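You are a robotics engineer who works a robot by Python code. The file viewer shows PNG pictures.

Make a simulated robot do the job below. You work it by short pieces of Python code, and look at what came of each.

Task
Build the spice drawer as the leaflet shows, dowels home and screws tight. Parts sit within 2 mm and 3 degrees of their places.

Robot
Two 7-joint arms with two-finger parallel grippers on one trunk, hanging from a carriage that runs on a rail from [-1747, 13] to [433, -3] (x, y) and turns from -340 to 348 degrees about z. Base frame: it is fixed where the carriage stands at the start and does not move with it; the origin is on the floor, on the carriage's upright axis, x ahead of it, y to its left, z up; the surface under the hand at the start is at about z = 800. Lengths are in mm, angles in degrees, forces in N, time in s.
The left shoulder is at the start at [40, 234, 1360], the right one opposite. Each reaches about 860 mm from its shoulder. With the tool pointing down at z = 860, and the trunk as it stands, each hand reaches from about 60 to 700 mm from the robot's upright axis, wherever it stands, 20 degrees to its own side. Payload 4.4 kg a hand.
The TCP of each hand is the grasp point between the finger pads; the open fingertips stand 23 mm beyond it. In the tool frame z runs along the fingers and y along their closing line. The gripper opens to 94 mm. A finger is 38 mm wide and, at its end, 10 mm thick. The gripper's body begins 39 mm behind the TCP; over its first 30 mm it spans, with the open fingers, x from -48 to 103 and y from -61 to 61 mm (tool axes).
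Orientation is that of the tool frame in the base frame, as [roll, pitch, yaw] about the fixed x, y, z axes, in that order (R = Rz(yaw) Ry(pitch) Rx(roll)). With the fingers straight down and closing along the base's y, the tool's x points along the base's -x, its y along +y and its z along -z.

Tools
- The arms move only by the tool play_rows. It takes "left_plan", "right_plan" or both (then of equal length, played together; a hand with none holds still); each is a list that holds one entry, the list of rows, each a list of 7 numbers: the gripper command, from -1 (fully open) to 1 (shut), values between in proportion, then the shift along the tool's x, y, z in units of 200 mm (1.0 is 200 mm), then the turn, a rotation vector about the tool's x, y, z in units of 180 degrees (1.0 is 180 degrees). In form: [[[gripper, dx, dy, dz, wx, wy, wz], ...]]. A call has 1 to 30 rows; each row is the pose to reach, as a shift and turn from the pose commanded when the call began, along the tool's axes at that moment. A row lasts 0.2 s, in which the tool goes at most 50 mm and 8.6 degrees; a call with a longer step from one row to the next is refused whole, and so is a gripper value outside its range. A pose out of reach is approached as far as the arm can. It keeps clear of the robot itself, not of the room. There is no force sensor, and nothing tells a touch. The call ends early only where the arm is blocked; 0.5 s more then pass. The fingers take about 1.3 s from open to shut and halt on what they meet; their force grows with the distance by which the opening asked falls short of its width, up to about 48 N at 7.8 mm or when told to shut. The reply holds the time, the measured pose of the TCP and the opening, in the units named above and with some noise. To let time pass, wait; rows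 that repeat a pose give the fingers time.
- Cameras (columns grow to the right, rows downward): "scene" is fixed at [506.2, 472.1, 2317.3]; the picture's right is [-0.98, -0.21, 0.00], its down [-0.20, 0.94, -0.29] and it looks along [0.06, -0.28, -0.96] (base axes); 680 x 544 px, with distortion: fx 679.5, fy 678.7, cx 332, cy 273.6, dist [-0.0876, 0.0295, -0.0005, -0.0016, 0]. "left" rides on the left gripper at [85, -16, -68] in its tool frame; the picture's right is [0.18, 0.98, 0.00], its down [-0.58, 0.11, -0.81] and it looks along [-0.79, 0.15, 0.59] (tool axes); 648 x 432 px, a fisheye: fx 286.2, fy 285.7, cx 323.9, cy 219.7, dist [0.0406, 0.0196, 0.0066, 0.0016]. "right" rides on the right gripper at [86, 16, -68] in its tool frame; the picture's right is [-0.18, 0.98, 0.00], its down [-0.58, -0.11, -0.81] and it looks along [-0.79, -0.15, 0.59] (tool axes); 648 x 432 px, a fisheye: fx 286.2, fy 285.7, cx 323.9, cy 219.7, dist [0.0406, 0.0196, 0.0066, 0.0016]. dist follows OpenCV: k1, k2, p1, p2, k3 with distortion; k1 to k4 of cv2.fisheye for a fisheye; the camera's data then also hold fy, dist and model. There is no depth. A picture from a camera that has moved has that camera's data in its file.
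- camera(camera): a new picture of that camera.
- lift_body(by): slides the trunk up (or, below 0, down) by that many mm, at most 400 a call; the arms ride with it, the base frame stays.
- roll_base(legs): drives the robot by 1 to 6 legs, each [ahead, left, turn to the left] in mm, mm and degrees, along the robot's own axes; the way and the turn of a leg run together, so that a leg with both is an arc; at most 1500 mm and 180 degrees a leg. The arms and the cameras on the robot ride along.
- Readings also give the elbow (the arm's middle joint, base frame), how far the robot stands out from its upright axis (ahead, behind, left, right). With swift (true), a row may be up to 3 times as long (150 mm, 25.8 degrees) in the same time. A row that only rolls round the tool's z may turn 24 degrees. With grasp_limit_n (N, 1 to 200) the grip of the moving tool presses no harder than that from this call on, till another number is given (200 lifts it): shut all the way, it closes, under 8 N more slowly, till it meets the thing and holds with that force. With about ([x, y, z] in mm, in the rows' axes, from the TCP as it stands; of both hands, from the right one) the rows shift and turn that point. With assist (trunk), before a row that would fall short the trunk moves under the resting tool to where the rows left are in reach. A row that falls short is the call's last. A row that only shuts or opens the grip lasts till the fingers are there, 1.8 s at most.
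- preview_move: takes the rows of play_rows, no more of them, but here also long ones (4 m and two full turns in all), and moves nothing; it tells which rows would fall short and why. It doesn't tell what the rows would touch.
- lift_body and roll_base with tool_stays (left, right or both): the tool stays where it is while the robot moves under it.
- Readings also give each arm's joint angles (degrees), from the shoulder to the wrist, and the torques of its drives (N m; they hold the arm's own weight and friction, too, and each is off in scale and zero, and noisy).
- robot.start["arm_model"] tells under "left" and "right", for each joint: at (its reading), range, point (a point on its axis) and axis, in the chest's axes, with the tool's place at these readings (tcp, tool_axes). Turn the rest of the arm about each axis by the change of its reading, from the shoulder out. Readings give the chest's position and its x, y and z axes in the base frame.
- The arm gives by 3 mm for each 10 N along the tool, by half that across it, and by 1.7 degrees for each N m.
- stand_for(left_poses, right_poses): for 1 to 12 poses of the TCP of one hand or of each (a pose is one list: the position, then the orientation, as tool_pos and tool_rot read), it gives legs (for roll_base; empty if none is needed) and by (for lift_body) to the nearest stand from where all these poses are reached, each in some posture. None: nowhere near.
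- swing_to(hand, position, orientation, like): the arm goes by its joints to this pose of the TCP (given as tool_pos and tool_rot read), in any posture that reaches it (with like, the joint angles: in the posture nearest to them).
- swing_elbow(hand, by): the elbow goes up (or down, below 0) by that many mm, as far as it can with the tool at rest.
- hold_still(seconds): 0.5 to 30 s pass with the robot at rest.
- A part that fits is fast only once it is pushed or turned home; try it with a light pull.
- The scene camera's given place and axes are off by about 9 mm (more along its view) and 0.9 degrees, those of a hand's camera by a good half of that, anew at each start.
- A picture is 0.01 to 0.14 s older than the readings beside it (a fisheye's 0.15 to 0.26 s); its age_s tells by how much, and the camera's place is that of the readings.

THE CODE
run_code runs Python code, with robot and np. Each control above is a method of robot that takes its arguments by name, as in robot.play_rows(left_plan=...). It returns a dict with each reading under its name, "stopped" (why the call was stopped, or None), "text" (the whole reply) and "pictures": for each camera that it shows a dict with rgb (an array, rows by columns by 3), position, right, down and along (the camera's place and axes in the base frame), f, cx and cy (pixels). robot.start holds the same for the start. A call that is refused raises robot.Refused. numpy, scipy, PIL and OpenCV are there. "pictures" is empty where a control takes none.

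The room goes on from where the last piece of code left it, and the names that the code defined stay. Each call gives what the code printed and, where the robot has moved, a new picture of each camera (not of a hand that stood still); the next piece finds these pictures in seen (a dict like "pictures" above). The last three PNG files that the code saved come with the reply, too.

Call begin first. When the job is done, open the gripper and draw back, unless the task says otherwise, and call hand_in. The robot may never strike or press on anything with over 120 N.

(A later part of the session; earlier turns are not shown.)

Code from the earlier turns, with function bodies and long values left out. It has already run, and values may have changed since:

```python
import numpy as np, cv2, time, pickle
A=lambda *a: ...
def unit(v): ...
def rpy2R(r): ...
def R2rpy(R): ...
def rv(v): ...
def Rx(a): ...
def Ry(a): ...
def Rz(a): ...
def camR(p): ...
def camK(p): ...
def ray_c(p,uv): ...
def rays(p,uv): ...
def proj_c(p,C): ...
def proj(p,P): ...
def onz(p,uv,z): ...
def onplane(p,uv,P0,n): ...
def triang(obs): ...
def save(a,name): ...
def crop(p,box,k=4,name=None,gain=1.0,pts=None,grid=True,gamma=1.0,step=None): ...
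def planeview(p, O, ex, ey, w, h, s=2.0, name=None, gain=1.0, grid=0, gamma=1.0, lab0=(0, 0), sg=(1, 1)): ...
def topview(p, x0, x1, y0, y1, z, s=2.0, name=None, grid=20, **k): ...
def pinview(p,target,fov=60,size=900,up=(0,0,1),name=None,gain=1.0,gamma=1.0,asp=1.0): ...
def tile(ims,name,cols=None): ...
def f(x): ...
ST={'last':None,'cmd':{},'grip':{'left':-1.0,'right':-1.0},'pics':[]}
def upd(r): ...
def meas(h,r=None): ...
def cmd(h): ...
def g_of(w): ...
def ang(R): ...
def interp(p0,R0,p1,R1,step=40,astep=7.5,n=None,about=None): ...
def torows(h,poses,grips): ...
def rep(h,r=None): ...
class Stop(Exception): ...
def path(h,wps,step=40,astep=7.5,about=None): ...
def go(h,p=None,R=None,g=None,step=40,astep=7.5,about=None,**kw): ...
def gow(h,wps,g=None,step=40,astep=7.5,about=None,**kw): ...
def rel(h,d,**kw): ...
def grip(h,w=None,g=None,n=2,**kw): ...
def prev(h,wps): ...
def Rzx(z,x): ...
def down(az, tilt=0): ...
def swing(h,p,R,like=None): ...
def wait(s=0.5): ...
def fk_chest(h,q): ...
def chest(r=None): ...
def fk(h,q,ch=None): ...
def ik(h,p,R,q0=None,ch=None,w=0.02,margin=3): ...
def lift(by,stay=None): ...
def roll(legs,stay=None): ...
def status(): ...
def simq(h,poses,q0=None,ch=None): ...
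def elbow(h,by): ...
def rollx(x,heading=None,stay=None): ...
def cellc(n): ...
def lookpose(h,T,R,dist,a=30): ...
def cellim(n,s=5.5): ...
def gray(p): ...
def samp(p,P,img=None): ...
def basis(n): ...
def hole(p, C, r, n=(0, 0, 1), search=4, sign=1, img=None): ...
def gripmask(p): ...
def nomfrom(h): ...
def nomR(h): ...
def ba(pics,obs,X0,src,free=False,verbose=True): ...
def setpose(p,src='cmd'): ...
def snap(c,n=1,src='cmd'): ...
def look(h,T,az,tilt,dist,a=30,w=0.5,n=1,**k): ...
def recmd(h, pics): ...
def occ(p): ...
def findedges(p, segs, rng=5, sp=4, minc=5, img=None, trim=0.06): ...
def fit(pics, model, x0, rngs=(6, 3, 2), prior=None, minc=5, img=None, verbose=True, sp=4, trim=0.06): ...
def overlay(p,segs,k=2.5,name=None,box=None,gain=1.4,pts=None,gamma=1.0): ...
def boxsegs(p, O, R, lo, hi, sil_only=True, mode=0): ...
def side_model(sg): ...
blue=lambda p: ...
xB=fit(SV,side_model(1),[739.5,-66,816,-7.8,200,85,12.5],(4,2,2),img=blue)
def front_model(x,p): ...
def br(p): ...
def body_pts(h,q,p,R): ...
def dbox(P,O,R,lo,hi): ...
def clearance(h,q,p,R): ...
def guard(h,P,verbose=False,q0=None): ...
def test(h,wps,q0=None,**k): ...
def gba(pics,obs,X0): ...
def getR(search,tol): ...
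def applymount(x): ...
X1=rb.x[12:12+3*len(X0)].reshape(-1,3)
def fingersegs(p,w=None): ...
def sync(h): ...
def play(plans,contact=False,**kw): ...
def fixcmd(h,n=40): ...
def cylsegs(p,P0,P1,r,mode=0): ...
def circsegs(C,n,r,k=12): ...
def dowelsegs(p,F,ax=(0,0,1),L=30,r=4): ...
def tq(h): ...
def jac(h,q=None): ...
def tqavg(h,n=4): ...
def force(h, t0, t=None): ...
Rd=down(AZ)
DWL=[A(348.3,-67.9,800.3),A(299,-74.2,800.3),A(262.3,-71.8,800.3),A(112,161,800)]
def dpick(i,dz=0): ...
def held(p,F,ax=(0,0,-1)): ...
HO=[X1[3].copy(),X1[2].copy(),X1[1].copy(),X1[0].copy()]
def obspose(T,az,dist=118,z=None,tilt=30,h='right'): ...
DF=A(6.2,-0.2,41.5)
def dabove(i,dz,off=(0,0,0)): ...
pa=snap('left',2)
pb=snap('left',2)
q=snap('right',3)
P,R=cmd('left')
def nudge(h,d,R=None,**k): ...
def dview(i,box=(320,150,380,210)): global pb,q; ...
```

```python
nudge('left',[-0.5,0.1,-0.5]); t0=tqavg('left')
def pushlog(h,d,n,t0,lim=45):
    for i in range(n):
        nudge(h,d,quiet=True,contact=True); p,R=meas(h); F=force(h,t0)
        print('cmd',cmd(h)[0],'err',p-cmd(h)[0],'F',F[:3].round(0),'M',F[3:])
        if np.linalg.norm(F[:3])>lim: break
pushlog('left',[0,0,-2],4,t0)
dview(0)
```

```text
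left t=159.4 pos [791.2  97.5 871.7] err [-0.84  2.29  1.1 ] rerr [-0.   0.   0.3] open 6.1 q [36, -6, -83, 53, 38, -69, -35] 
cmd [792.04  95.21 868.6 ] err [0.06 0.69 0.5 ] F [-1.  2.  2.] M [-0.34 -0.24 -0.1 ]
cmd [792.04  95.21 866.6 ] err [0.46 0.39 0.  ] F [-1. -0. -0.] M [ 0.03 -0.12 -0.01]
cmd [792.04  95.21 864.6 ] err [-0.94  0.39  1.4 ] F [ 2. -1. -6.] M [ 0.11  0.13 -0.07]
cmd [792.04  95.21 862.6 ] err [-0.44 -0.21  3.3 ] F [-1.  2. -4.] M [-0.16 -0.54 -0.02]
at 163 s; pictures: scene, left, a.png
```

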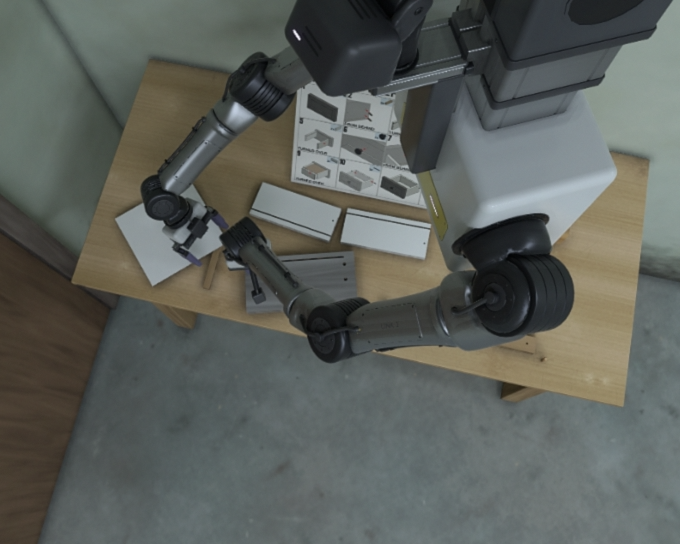

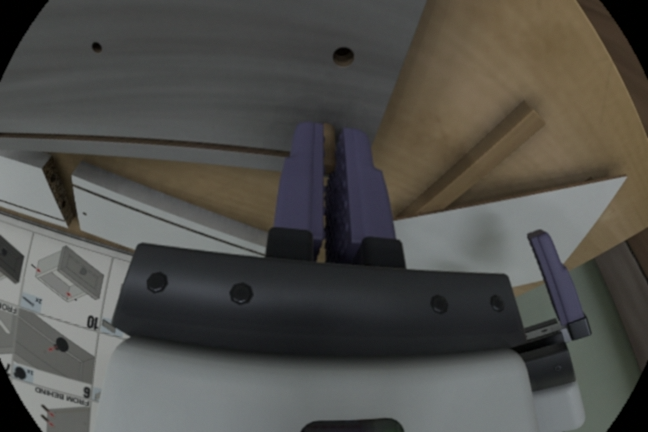

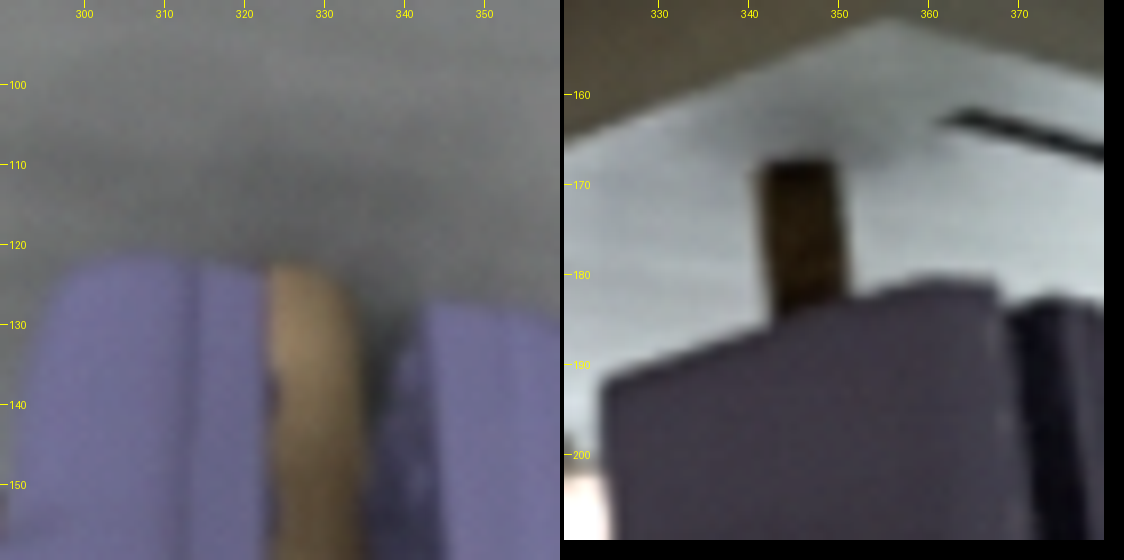

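```python
pushlog('left',[0,0,-2],10,t0,lim=36)
dview(0)
```

```text
cmd [792.04  95.21 860.6 ] err [-0.64  1.19  4.6 ] F [  3.  -1. -10.] M [ 0.04  0.03 -0.02]
cmd [792.04  95.21 858.6 ] err [0.66 0.89 4.1 ] F [  3.  -1. -12.] M [-0.05 -0.37  0.01]
cmd [792.04  95.21 856.6 ] err [0.46 0.99 5.9 ] F [  3.  -1. -13.] M [-0.01 -0.45  0.01]
cmd [792.04  95.21 854.6 ] err [0.86 0.59 6.5 ] F [  5.  -2. -18.] M [ 0.09 -0.26 -0.05]
cmd [792.04  95.21 852.6 ] err [0.26 0.49 6.  ] F [  7.  -2. -17.] M [-0.08  0.03 -0.13]
cmd [792.04  95.21 850.6 ] err [0.26 0.39 8.  ] F [  4.  -2. -19.] M [ 0.05 -0.38  0.01]
cmd [792.04  95.21 848.6 ] err [0.86 0.19 6.5 ] F [  8.  -2. -22.] M [ 0.06 -0.03 -0.06]
cmd [792.04  95.21 846.6 ] err [ 0.86 -0.21  7.6 ] F [  7.  -3. -23.] M [ 0.28 -0.12 -0.06]
cmd [792.04  95.21 844.6 ] err [ 1.46 -0.31  7.6 ] F [  7.  -2. -23.] M [ 0.21 -0.06 -0.05]
cmd [792.04  95.21 842.6 ] err [0.96 0.99 8.4 ] F [  8.  -3. -25.] M [ 0.32  0.2  -0.09]
at 169 s; pictures: scene, left, a.png
```

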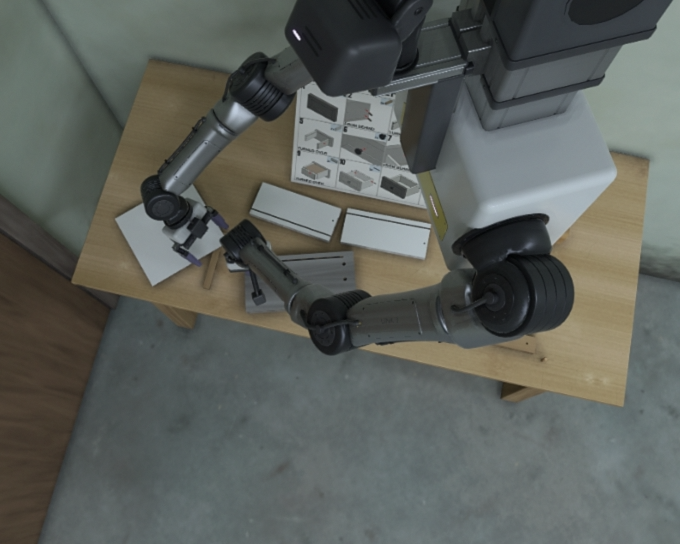

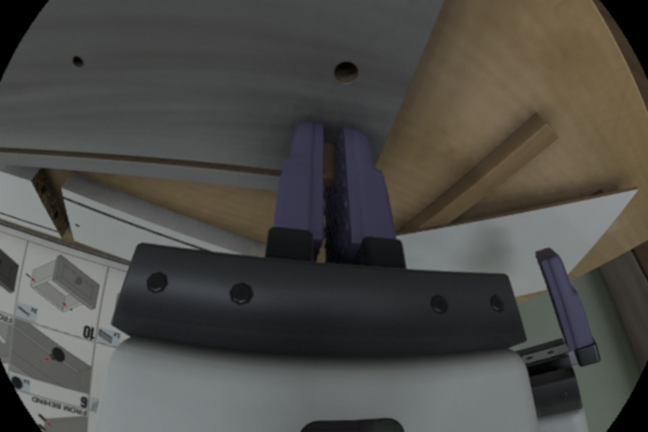

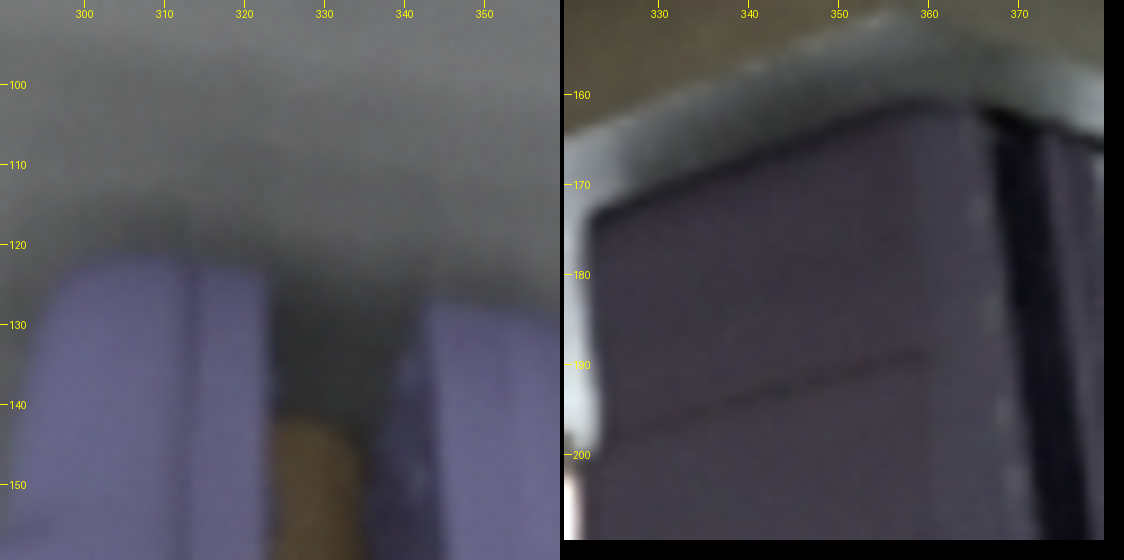

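```python
im0=crop(pb,(300,110,360,200),7,gain=3)
nudge('left',[0,0,7],contact=True); grip('left',24); rel('left',[0,0,30],step=10); wait(.5)
pb=snap('left',2); q=snap('right',3)
def ticks(p,C,hs,r=4): 
    S=[]
    for z in hs: S+=circsegs(A(C)+A(0,0,z),(0,0,1),r)
    return S
tile([im0,overlay(q,ticks(q,HO[0],[0,10,15]),10,box=(320,150,380,210),gain=2),crop(pb,(290,80,360,150),8,gain=1.8)],'a.png')
```

```text
left t=169.8 pos [792.7  96.7 851.1] err [0.66 1.49 1.5 ] rerr [-0.25  0.13  0.3 ] open 6.3 q [35, -8, -83, 47, 38, -65, -38] 
left t=170.7 pos [791.1  96.7 851. ] err [-0.94  1.49  1.4 ] rerr [-0.15  0.16  0.3 ] open 23.9 q [35, -8, -83, 47, 38, -65, -38] 
left t=171.8 pos [791.5  95.7 880.3] err [-0.54  0.49  0.7 ] rerr [-0.15  0.16  0.3 ] open 24.0 q [37, -5, -84, 56, 39, -70, -33]
at 172 s; pictures: scene, left, a.png
```

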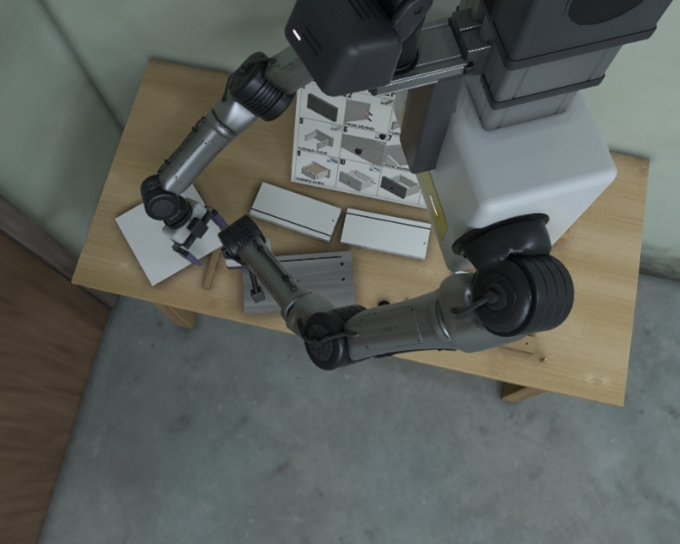

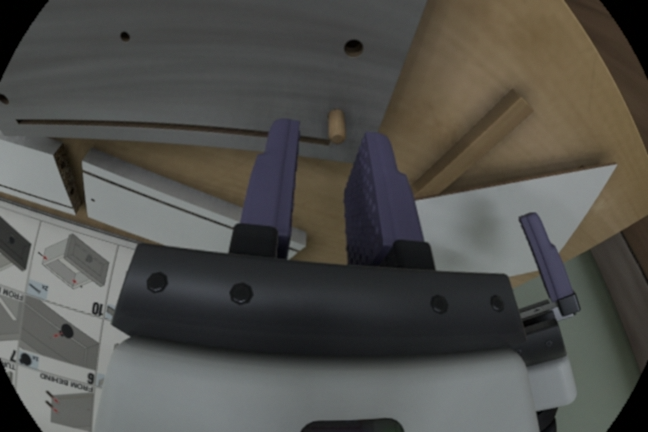

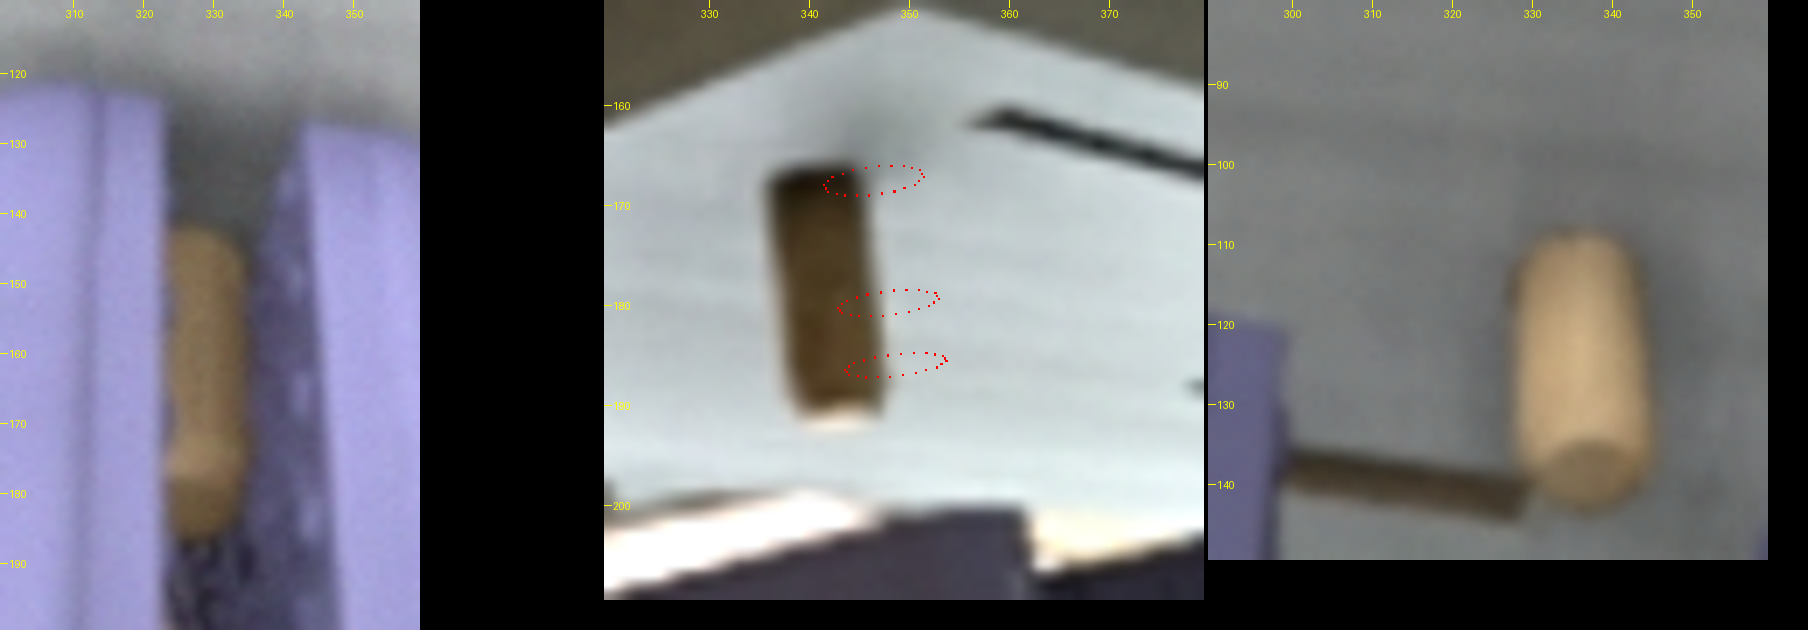

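```python
top=triang([(pb,(337,139)),(q,(343,191))]); print(top)
print(hole(pb,HO[1]+A(4,2,0),4))
tp=top[0]
grip('left',g=1)
go('left',tp+A(0,0,23+4),step=5); t0=tqavg('left',3)
pushlog('left',[0,0,-3],8,t0,lim=52)
q2=snap('right',3)
nudge('left',[0,0,15],contact=True); rel('left',[0,0,20]); wait(.5)
q3=snap('right',3)
tile([crop(x_,(320,150,380,210),9,gain=2) for x_ in (q,q2,q3)],'a.png')
```

```text
(array([795.86, 101.43, 845.96]), [[0.5, -0.4], [0.4, 0.1]])
(array([785.53, 135.55, 826.6 ]), np.float64(3.7348554593050753), 0.2017948407407822, 49.99588777076419)
left t=173.4 pos [791.6  95.7 880.2] err [-0.44  0.49  0.6 ] rerr [-0.25  0.13  0.3 ] open 0.1 q [37, -5, -84, 56, 39, -70, -34] 
left t=174.2 pos [796.4 102.7 873.2] err [0.54 1.27 0.24] rerr [-0.25  0.13  0.3 ] open 0.1 q [37, -5, -84, 54, 39, -68, -35] 
cmd [795.86 101.43 869.96] err [-0.06  0.27 -0.16] F [0. 0. 0.] M [-0.05  0.12 -0.03]
cmd [795.86 101.43 866.96] err [-0.86  1.37  1.34] F [ 2. -1. -5.] M [ 0.05  0.1  -0.01]
cmd [795.86 101.43 863.96] err [-0.86  1.27  4.24] F [  9.  -3. -18.] M [ 0.08  0.46 -0.06]
cmd [795.86 101.43 860.96] err [-0.36  1.17  7.14] F [  7.  -2. -20.] M [-0.13 -0.01 -0.03]
cmd [795.86 101.43 857.96] err [ 0.24 -0.13  8.94] F [  9.  -3. -26.] M [0.26 0.04 0.02]
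cmd [795.86 101.43 854.96] err [ 0.24 -0.13 11.84] F [ 13.  -4. -38.] M [ 0.15  0.12 -0.03]
cmd [795.86 101.43 851.96] err [ 0.34 -0.13 14.74] F [ 14.  -4. -43.] M [ 0.11 -0.09 -0.05]
cmd [795.86 101.43 848.96] err [ 4.34  0.47 18.94] F [ 10.  -3. -47.] M [ 0.04 -0.26  0.02]
left t=181.2 pos [798.9 101.  868.8] err [ 3.04 -0.43  4.84] rerr [-0.33 -0.31  0.2 ] open 0.1 q [36, -6, -84, 51, 39, -67, -36] 
left t=181.9 pos [795.2 102.3 885. ] err [-0.66  0.87  1.04] rerr [-0.22  0.04  0.3 ] open 0.1 q [37, -4, -84, 57, 39, -71, -34]
at 182 s; pictures: scene, left, a.png
```

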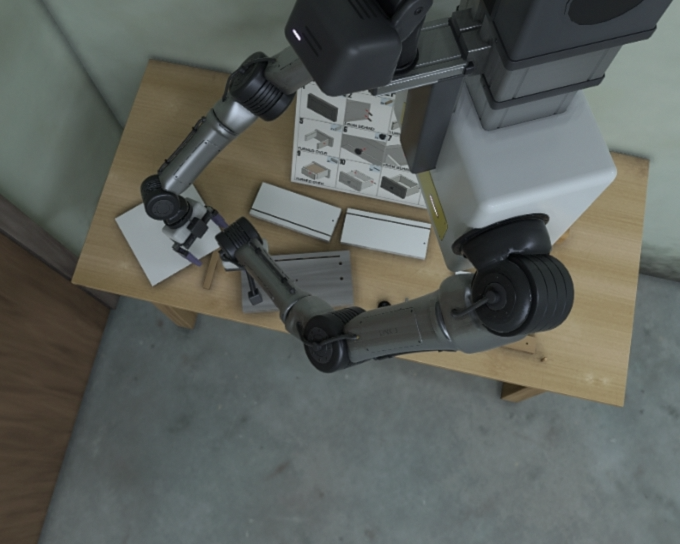

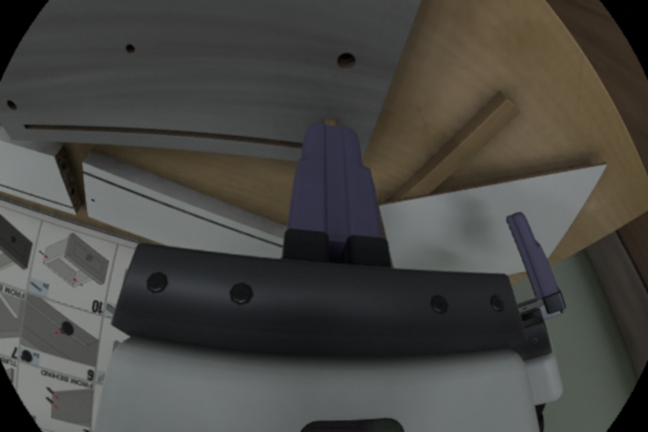

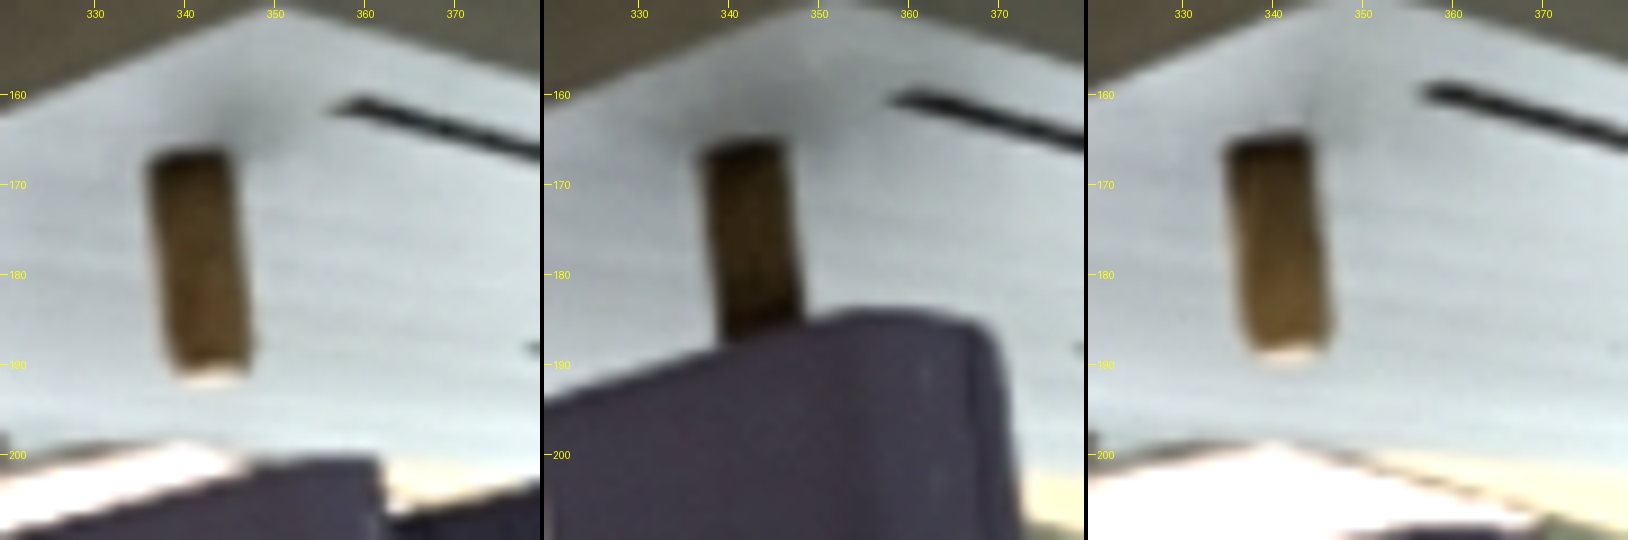

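```python
lib11=r'''
def press(h,d,t0,lim,maxn=20,step=2.0,gain=0.3,stop=None,verbose=True):
    d=unit(d); lat=np.zeros(3); out=[]
    for i in range(maxn):
        nudge(h,d*step+lat,quiet=True,contact=True); p,R=meas(h); F=force(h,t0)[:3]; fa=F@d; fl=F-fa*d
        lat=-fl*gain*(np.linalg.norm(fl)>2); n=np.linalg.norm(lat); lat*=min(1,2.0/max(n,1e-6))
        out.append((p,F))
        if verbose: print(' pos',p,'err',p-cmd(h)[0],'F',F.round(0))
        if fa>lim or (stop and stop(p,F)): break
    return out
def relax(h,t0=None,d=None):
    # bring the command back to where the hand really is
    p,R=meas(h); return nudge(h,p-cmd(h)[0],quiet=True,contact=True)
'''
open('lib11.py','w').write(lib11); exec(lib11)
def hover_dowel(i):
    grip('left',26,quiet=True)
    gow('left',[(cmd('left')[0]*A(1,1,0)+A(0,0,950),Rd),(dpick(i,90),Rd)],quiet=True); go('left',dpick(i,22),step=20); wait(.5)
    p=snap('left',2)
    overlay(p,dowelsegs(p,DWL[i]),7,'a.png',box=(285,75,370,155),gain=1.8); return p
DWL[1]+=A(-.5,1.2,0); DWL[2]+=A(-.5,1.2,0)
ph=hover_dowel(1)
```

```text
left t=188.2 pos [300.2 -79.2 863.8] err [ 0.01 -0.44  0.  ] rerr [-0.22  0.04  0.3 ] open 26.1 q [0, 8, -117, 90, -4, -83, 16]
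at 189 s; pictures: scene, left, a.png
```

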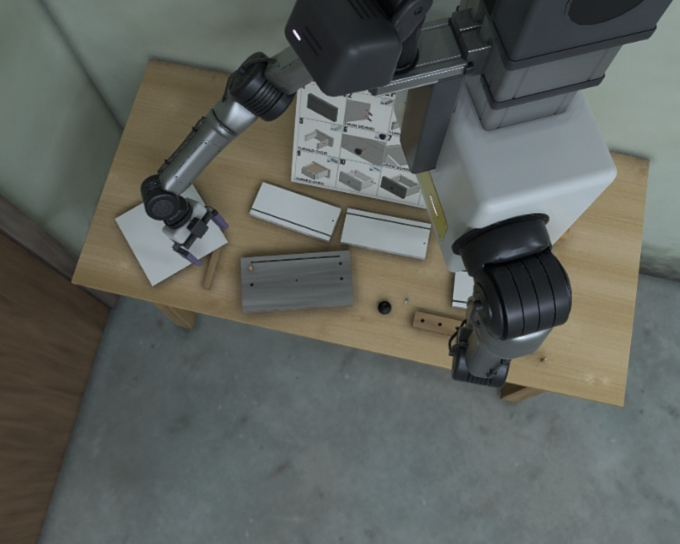

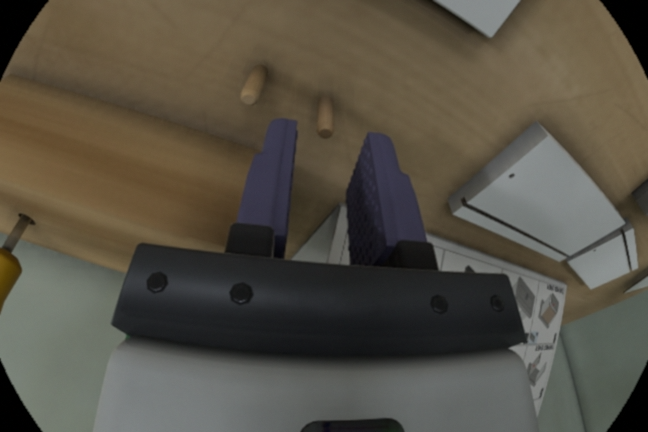

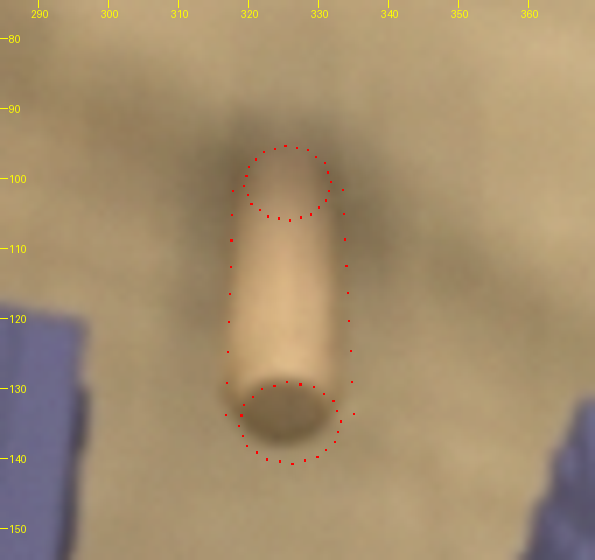

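```python
def take_dowel(i,ph,uv):
    DWL[i][:2]=onz(ph,uv,830.3)[0][:2]
    go('left',dpick(i,8),step=10,quiet=True); go('left',dpick(i,0),step=5,quiet=True)
    grip('left',12,quiet=True); grip('left',g=1)
    rel('left',[0,0,30],step=10,quiet=True); rel('left',[0,30,80],quiet=True)
def carry_dowel(i):
    gow('left',[([450,20,965],Rd),(dabove(i,80),Rd)],quiet=True); go('left',dabove(i,22),step=20,quiet=True); wait(.5)
    p=snap('left',2); c=hole(p,HO[i],4,search=8); print(c); HO[i][:2]=c[0][:2]
    go('left',dabove(i,12),step=5,quiet=True); wait(.5)
    p=snap('left',2); c=hole(p,HO[i],4,search=3); print(c); HO[i][:2]=c[0][:2]
    go('left',dabove(i,3.5),step=4); wait(.5)
def dview(i):
    global pb,q
    pb=snap('left',2); q=snap('right',3); u,v=proj(q,HO[i])[0]
    tile([crop(pb,(295,100,355,160),9,gain=1.8),crop(q,(u-30,v-18,u+30,v+42),9,gain=2)],'a.png')
DF=A(5.4,-0.2,41.5); HO[1]=A(789.5,135.5,826.6)
take_dowel(1,ph,(325,133.2)); carry_dowel(1); dview(1)
```

```text
left t=192.2 pos [299.  -78.8 843.8] err [-0.38 -0.74  2.  ] rerr [-0.22  0.04  0.3 ] open 6.2 q [0, 8, -117, 86, -4, -79, 16] 
(array([790.01, 134.08, 826.6 ]), np.float64(3.8529948306286617), 0.1515902843977082, 38.56372915158217)
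(array([790.45, 134.47, 826.6 ]), np.float64(4.100416338347174), 0.28900184298288023, 35.5670488629962)
left t=201.7 pos [792.6 130.5 872.6] err [0.43 1.15 1.  ] rerr [-0.32  0.01  0.2 ] open 6.2 q [37, -2, -84, 56, 40, -68, -36]
at 202 s; pictures: scene, left, a.png
```

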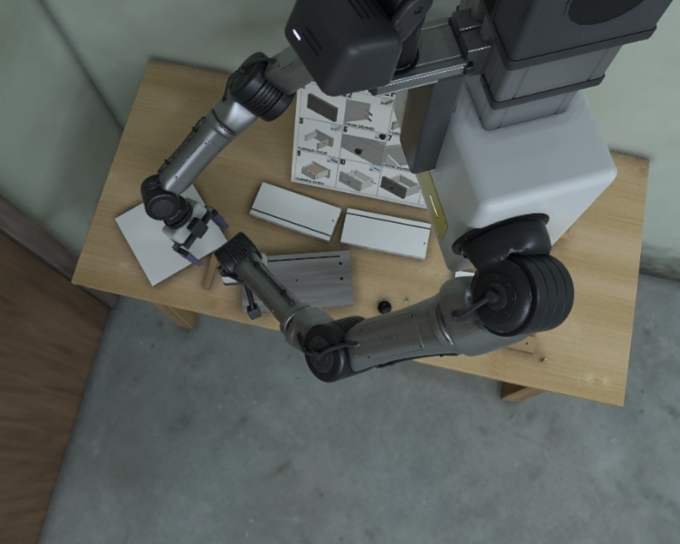

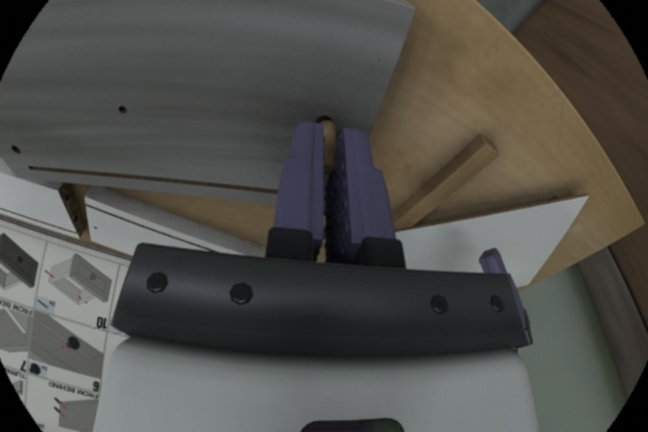

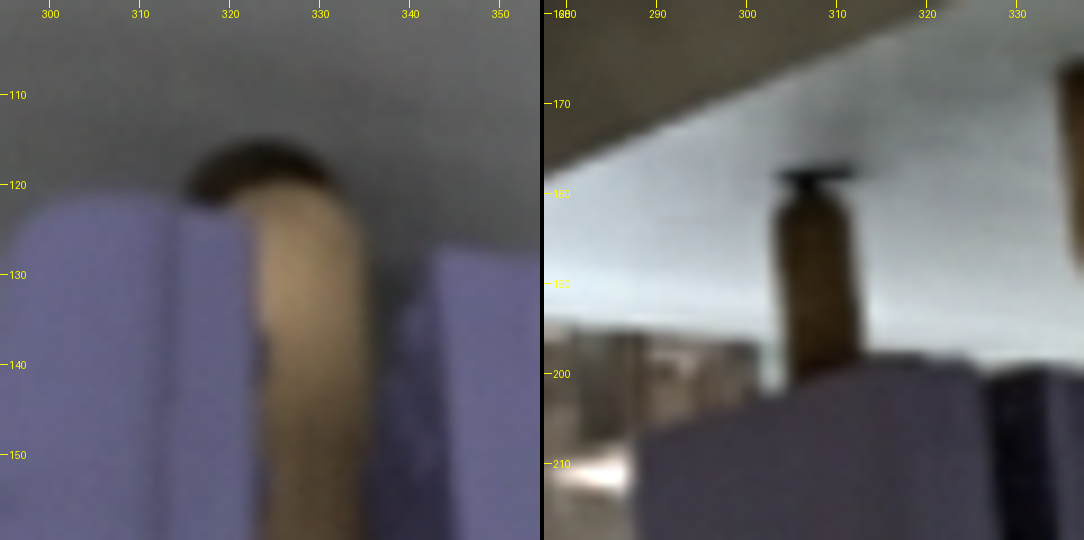

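```python
def seat_dowel(i):
    global t0
    nudge('left',[0,0,-1],quiet=True); t0=tqavg('left',3)
    press('left',[0,0,-1],t0,30,stop=lambda p,F:p[2]<857.5)
    relax('left'); wait(.5); grip('left',24); 
def home_dowel(i):
    global t0
    rel('left',[0,0,25],step=10,quiet=True); wait(.5)
    P,R=cmd('left'); tp=P+R@DF; 
    grip('left',g=1,quiet=True)
    go('left',A(tp[0],tp[1],875),step=5,quiet=True); t0=tqavg('left',3)
    press('left',[0,0,-1],t0,46,step=3)
    relax('left'); rel('left',[0,0,25],step=10,quiet=True); grip('left',24,quiet=True); wait(.5)
nudge('left',[-1.1,-0.2,0]); seat_dowel(1); dview(1)
```

```text
left t=202.6 pos [792.  130.7 871.5] err [ 0.93  1.55 -0.1 ] rerr [-0.03  0.1   0.2 ] open 6.2 q [37, -2, -84, 56, 40, -68, -36] 
 pos [790.8 130.4 869.8] err [-0.27  1.25  1.2 ] F [ 1. -1. -1.]
 pos [791.3 129.7 866.2] err [ 0.23  0.55 -0.4 ] F [-0. -0.  0.]
 pos [790.8 130.3 866.1] err [-0.27  1.15  1.5 ] F [ 5. -2. -7.]
 pos [790.8 130.2 865.9] err [1.28 0.53 3.3 ] F [-1. -1. -5.]
 pos [790.3 130.8 865.1] err [0.78 1.13 4.5 ] F [  5.  -3. -13.]
 pos [790.8 130.1 863. ] err [ 2.71 -0.53  4.4 ] F [ -1.  -1. -10.]
 pos [790.8 129.8 863.2] err [ 2.71 -0.83  6.6 ] F [ -0.  -0. -10.]
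 pos [790.7 129.9 860.4] err [ 2.61 -0.73  5.8 ] F [  5.  -2. -17.]
 pos [790.  131.5 859.9] err [3.38 0.2  7.3 ] F [  3.  -2. -20.]
 pos [790.  130.2 857.8] err [ 4.19 -1.7   7.2 ] F [ -4.   1. -15.]
 pos [789.7 131.  854.7] err [ 2.77 -0.57  6.1 ] F [  5.  -2. -22.]
left t=212.2 pos [789.7 131.3 854.4] err [ 0.   0.3 -0.3] rerr [-0.12  0.07  0.3 ] open 24.1 q [36, -3, -84, 52, 40, -65, -38]
at 212 s; pictures: scene, left, a.png
```

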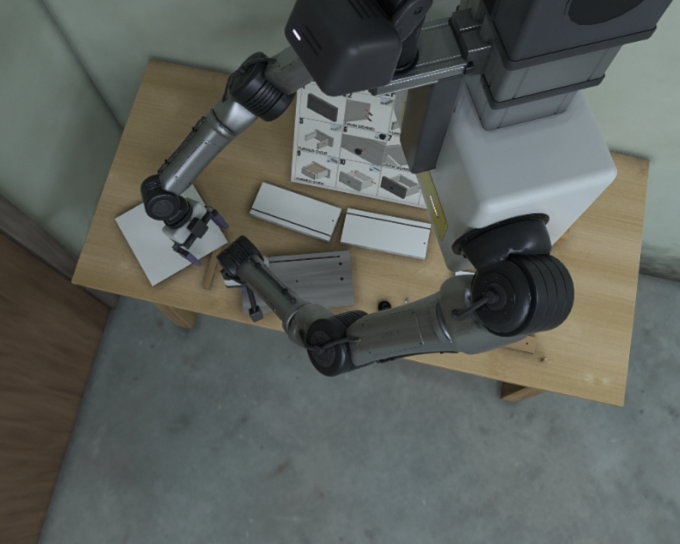

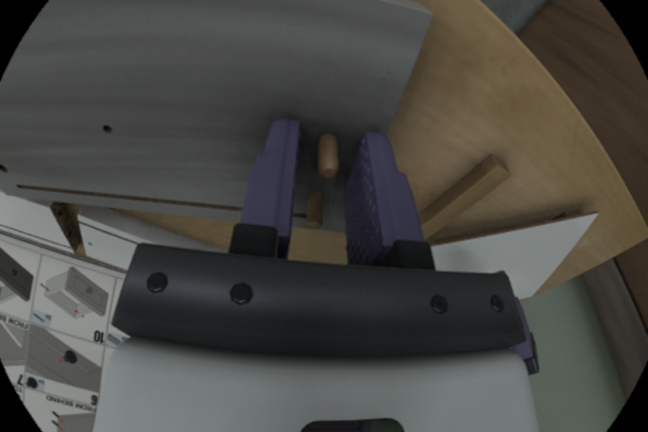

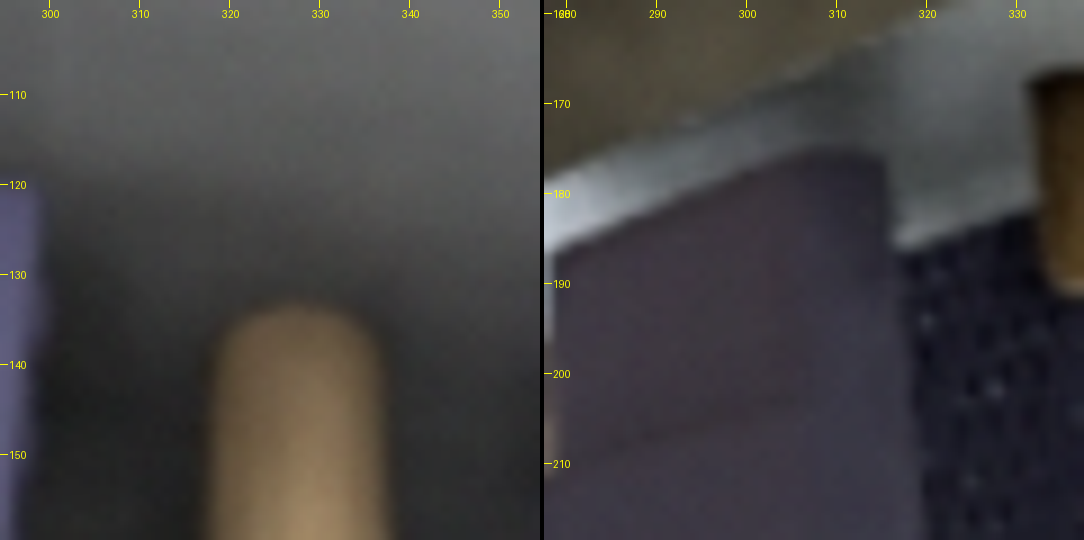

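```python
home_dowel(1)
q=snap('right',3); pb=snap('left',2)
tile([crop(q,(285,150,365,215),10,gain=2),crop(pb,(290,80,360,180),6.5,gain=1.8)],'a.png')
```

```text
pos [788.1 136.6 871.3] err [ 0.12  0.48 -0.7 ] F [-1.  0.  1.]
 pos [787.5 137.7 869.3] err [-0.48  1.58  0.3 ] F [-2.  1.  2.]
 pos [788.  137.8 869. ] err [0.02 1.68 3.  ] F [  5.  -1. -10.]
 pos [788.3 137.  868.9] err [1.84 0.52 5.9 ] F [  1.  -2. -14.]
 pos [788.3 136.9 868.6] err [ 2.22 -0.11  8.6 ] F [  5.  -1. -22.]
 pos [788.5 137.3 866.5] err [ 3.88 -0.12  9.5 ] F [ -1.  -0. -24.]
 pos [788.5 137.2 866.5] err [ 3.88 -0.22 12.5 ] F [  4.  -1. -32.]
 pos [788.6 137.3 866.4] err [ 5.13 -0.41 15.4 ] F [  3.  -1. -39.]
 pos [790.  136.8 867.1] err [ 7.46 -1.07 19.1 ] F [  4.  -2. -48.]
at 227 s; pictures: scene, left, a.png
```

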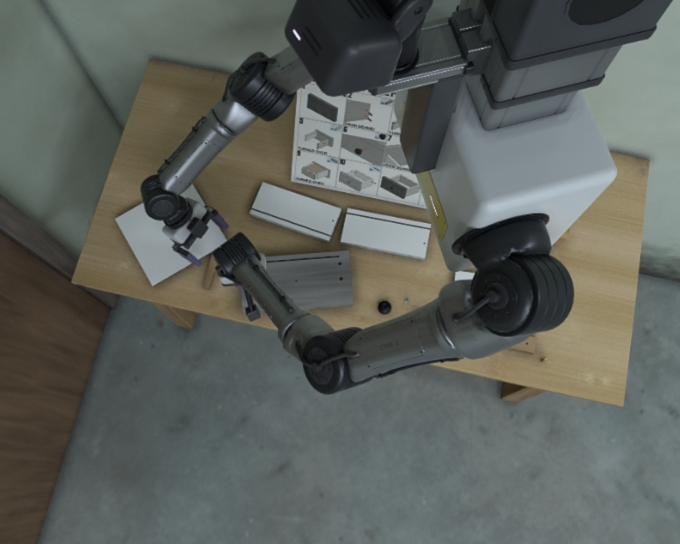

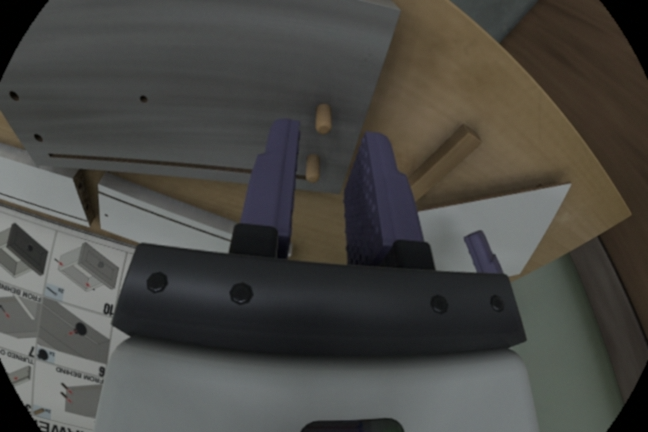

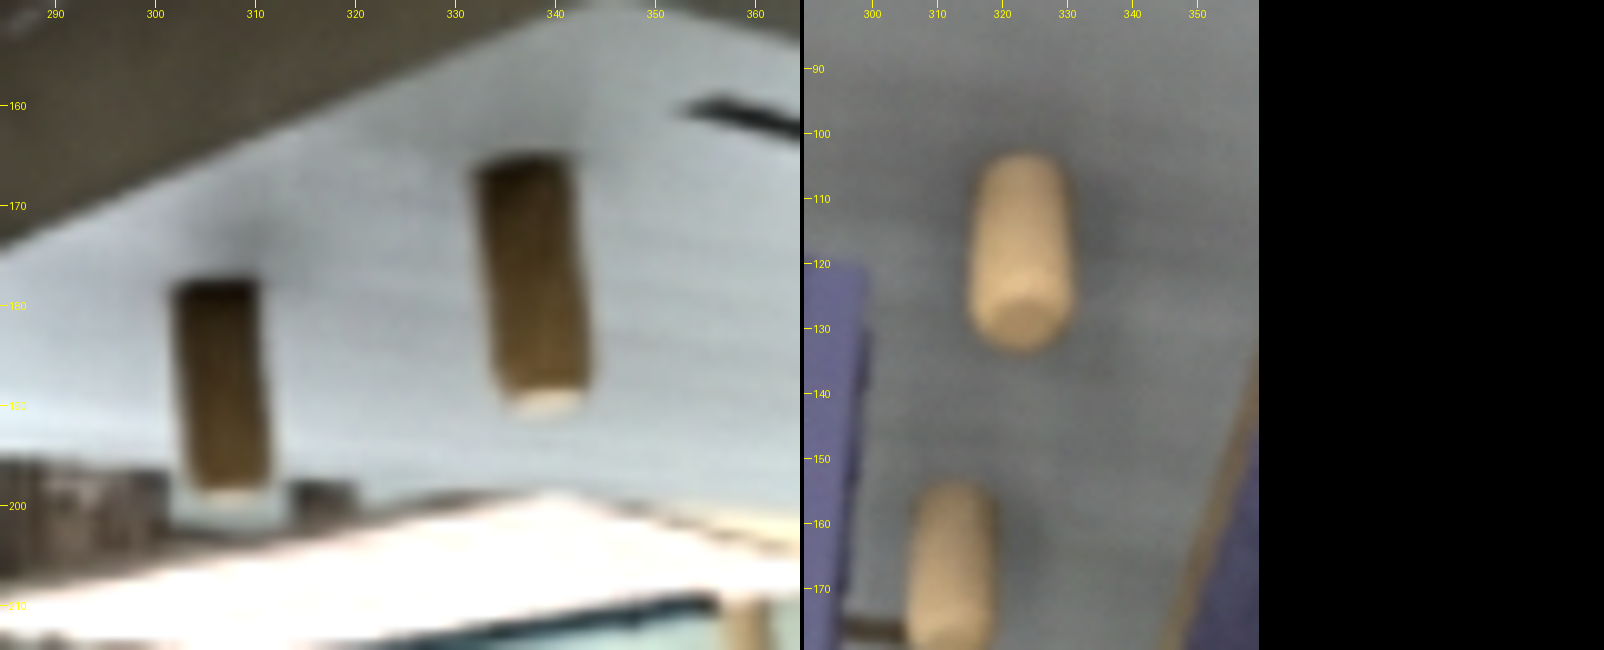

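```python
grip('left',60,quiet=True); rel('left',[-8,26,10],quiet=True); wait(.5); pb=snap('left',3); q=snap('right',3)
tile([crop(q,(285,150,365,215),10,gain=2),crop(pb,(285,110,355,210),6.5,gain=1.8)],'a.png')
print(hole(pb,X1[4]+A(10,1,0),2.3,search=8))
```

```text
(array([693.98, 104.66, 826.62]), np.float64(2.148990953339272), 0.09008295752466969, 46.027661094686266)
at 229 s; pictures: scene, left, a.png
```

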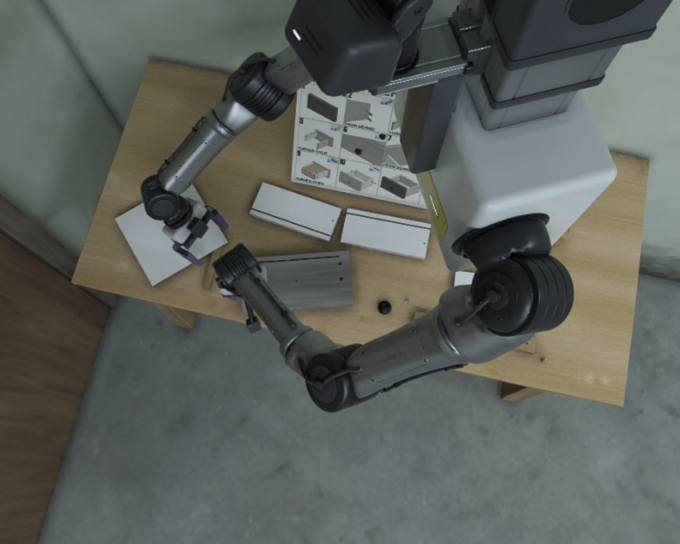

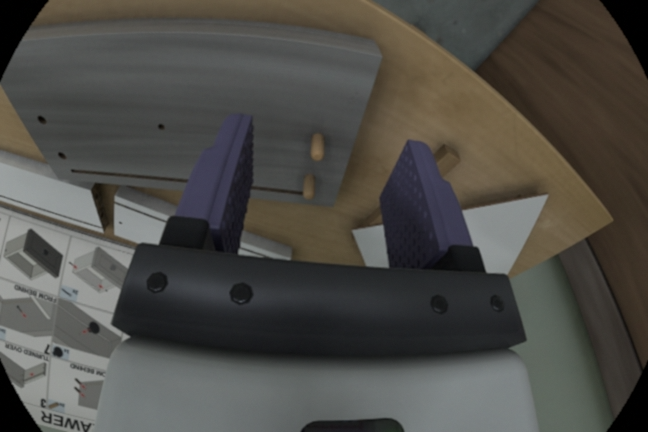

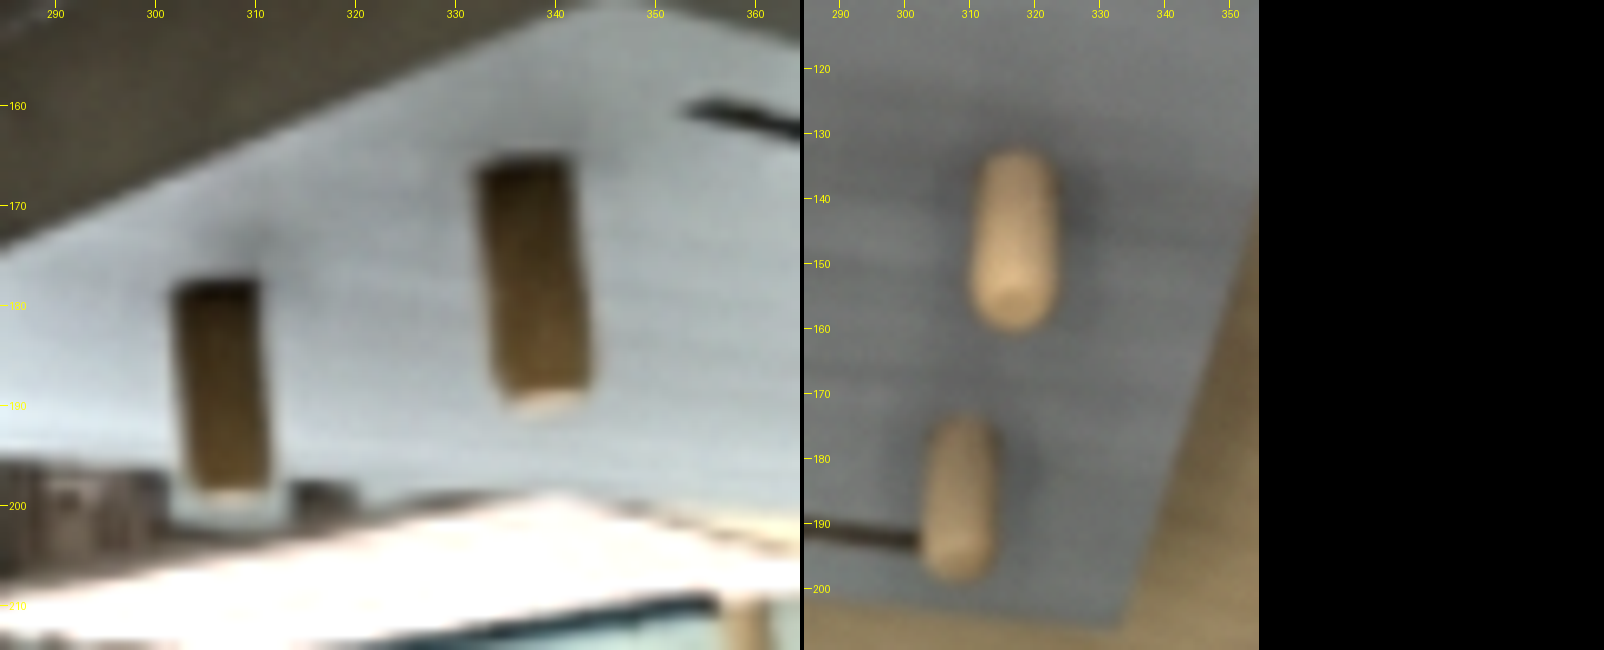

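```python
for a,b,c,d in [((338.7,189.8),(308,196.5),(336.8,166.4),(309.3,176.5)),((307.7,198.8),(316.7,156.5),(306,178.6),(317.2,137))]:
    print(triang([(q,a),(pb,b)]),triang([(q,c),(pb,d)]))
```

```text
(array([800.7 , 102.89, 845.41]), [[0.1, 0.1], [0.1, -0.1]]) (array([800.67, 102.76, 826.87]), [[-0.4, -0.2], [-0.4, 0.3]])
(array([790.63, 136.76, 845.16]), [[-0.1, -0.0], [-0.2, 0.1]]) (array([790.2 , 137.16, 827.46]), [[-0.4, -0.1], [-0.5, 0.3]])
at 229 s; pictures: none, as the robot has not moved
```

```python
gow('left',[([770,170,980],Rd),([560,230,1000],Rd)])
rel('right',[0,0,60],quiet=True)
pr,Rr=obspose(A(838,-79,807),352,75,z=868,tilt=25)
test('right',[(pr+A(0,0,60),Rr),(pr,Rr)])
gow('right',[(pr+A(0,0,60),Rr),(pr,Rr)]); wait(.5); qe=snap('right',3); print(ST['last']['right_elbow'])
xB2=A(xB); xB2[:3]+=A(-2.3,.9,-.4)
O=A(xB2[:3]); R=Rz(xB2[3])
planeview(qe,O+R@A(100.3,-55,10),R[:,1],A(0,0,-1),110,35,12,'a.png',gain=3,grid=5,lab0=(-55,10),sg=(1,-1))
```

```text
left t=231.4 pos [ 560.2  230.3 1001. ] err [0.2 0.3 1. ] rerr [-0.29 -0.09  0.2 ] open 60.0 q [32, 40, -87, 124, 34, -86, -17] 
right [  32.   35.  -64.   59.   77.  -72. -131.] elbow [ 794. -277. 1206.] clear (np.float64(40.22951977069414), 'elbow', 'wall')
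right t=233.9 pos [913.9 -80.6 869. ] err [ 0.25 -1.    1.  ] rerr [-0.24  0.24  0.23] open 94.0 q [31, 35, -63, 58, 76, -73, -131] 
[793.9, -274.5, 1203.5]
at 234 s; pictures: scene, right, left, a.png
```

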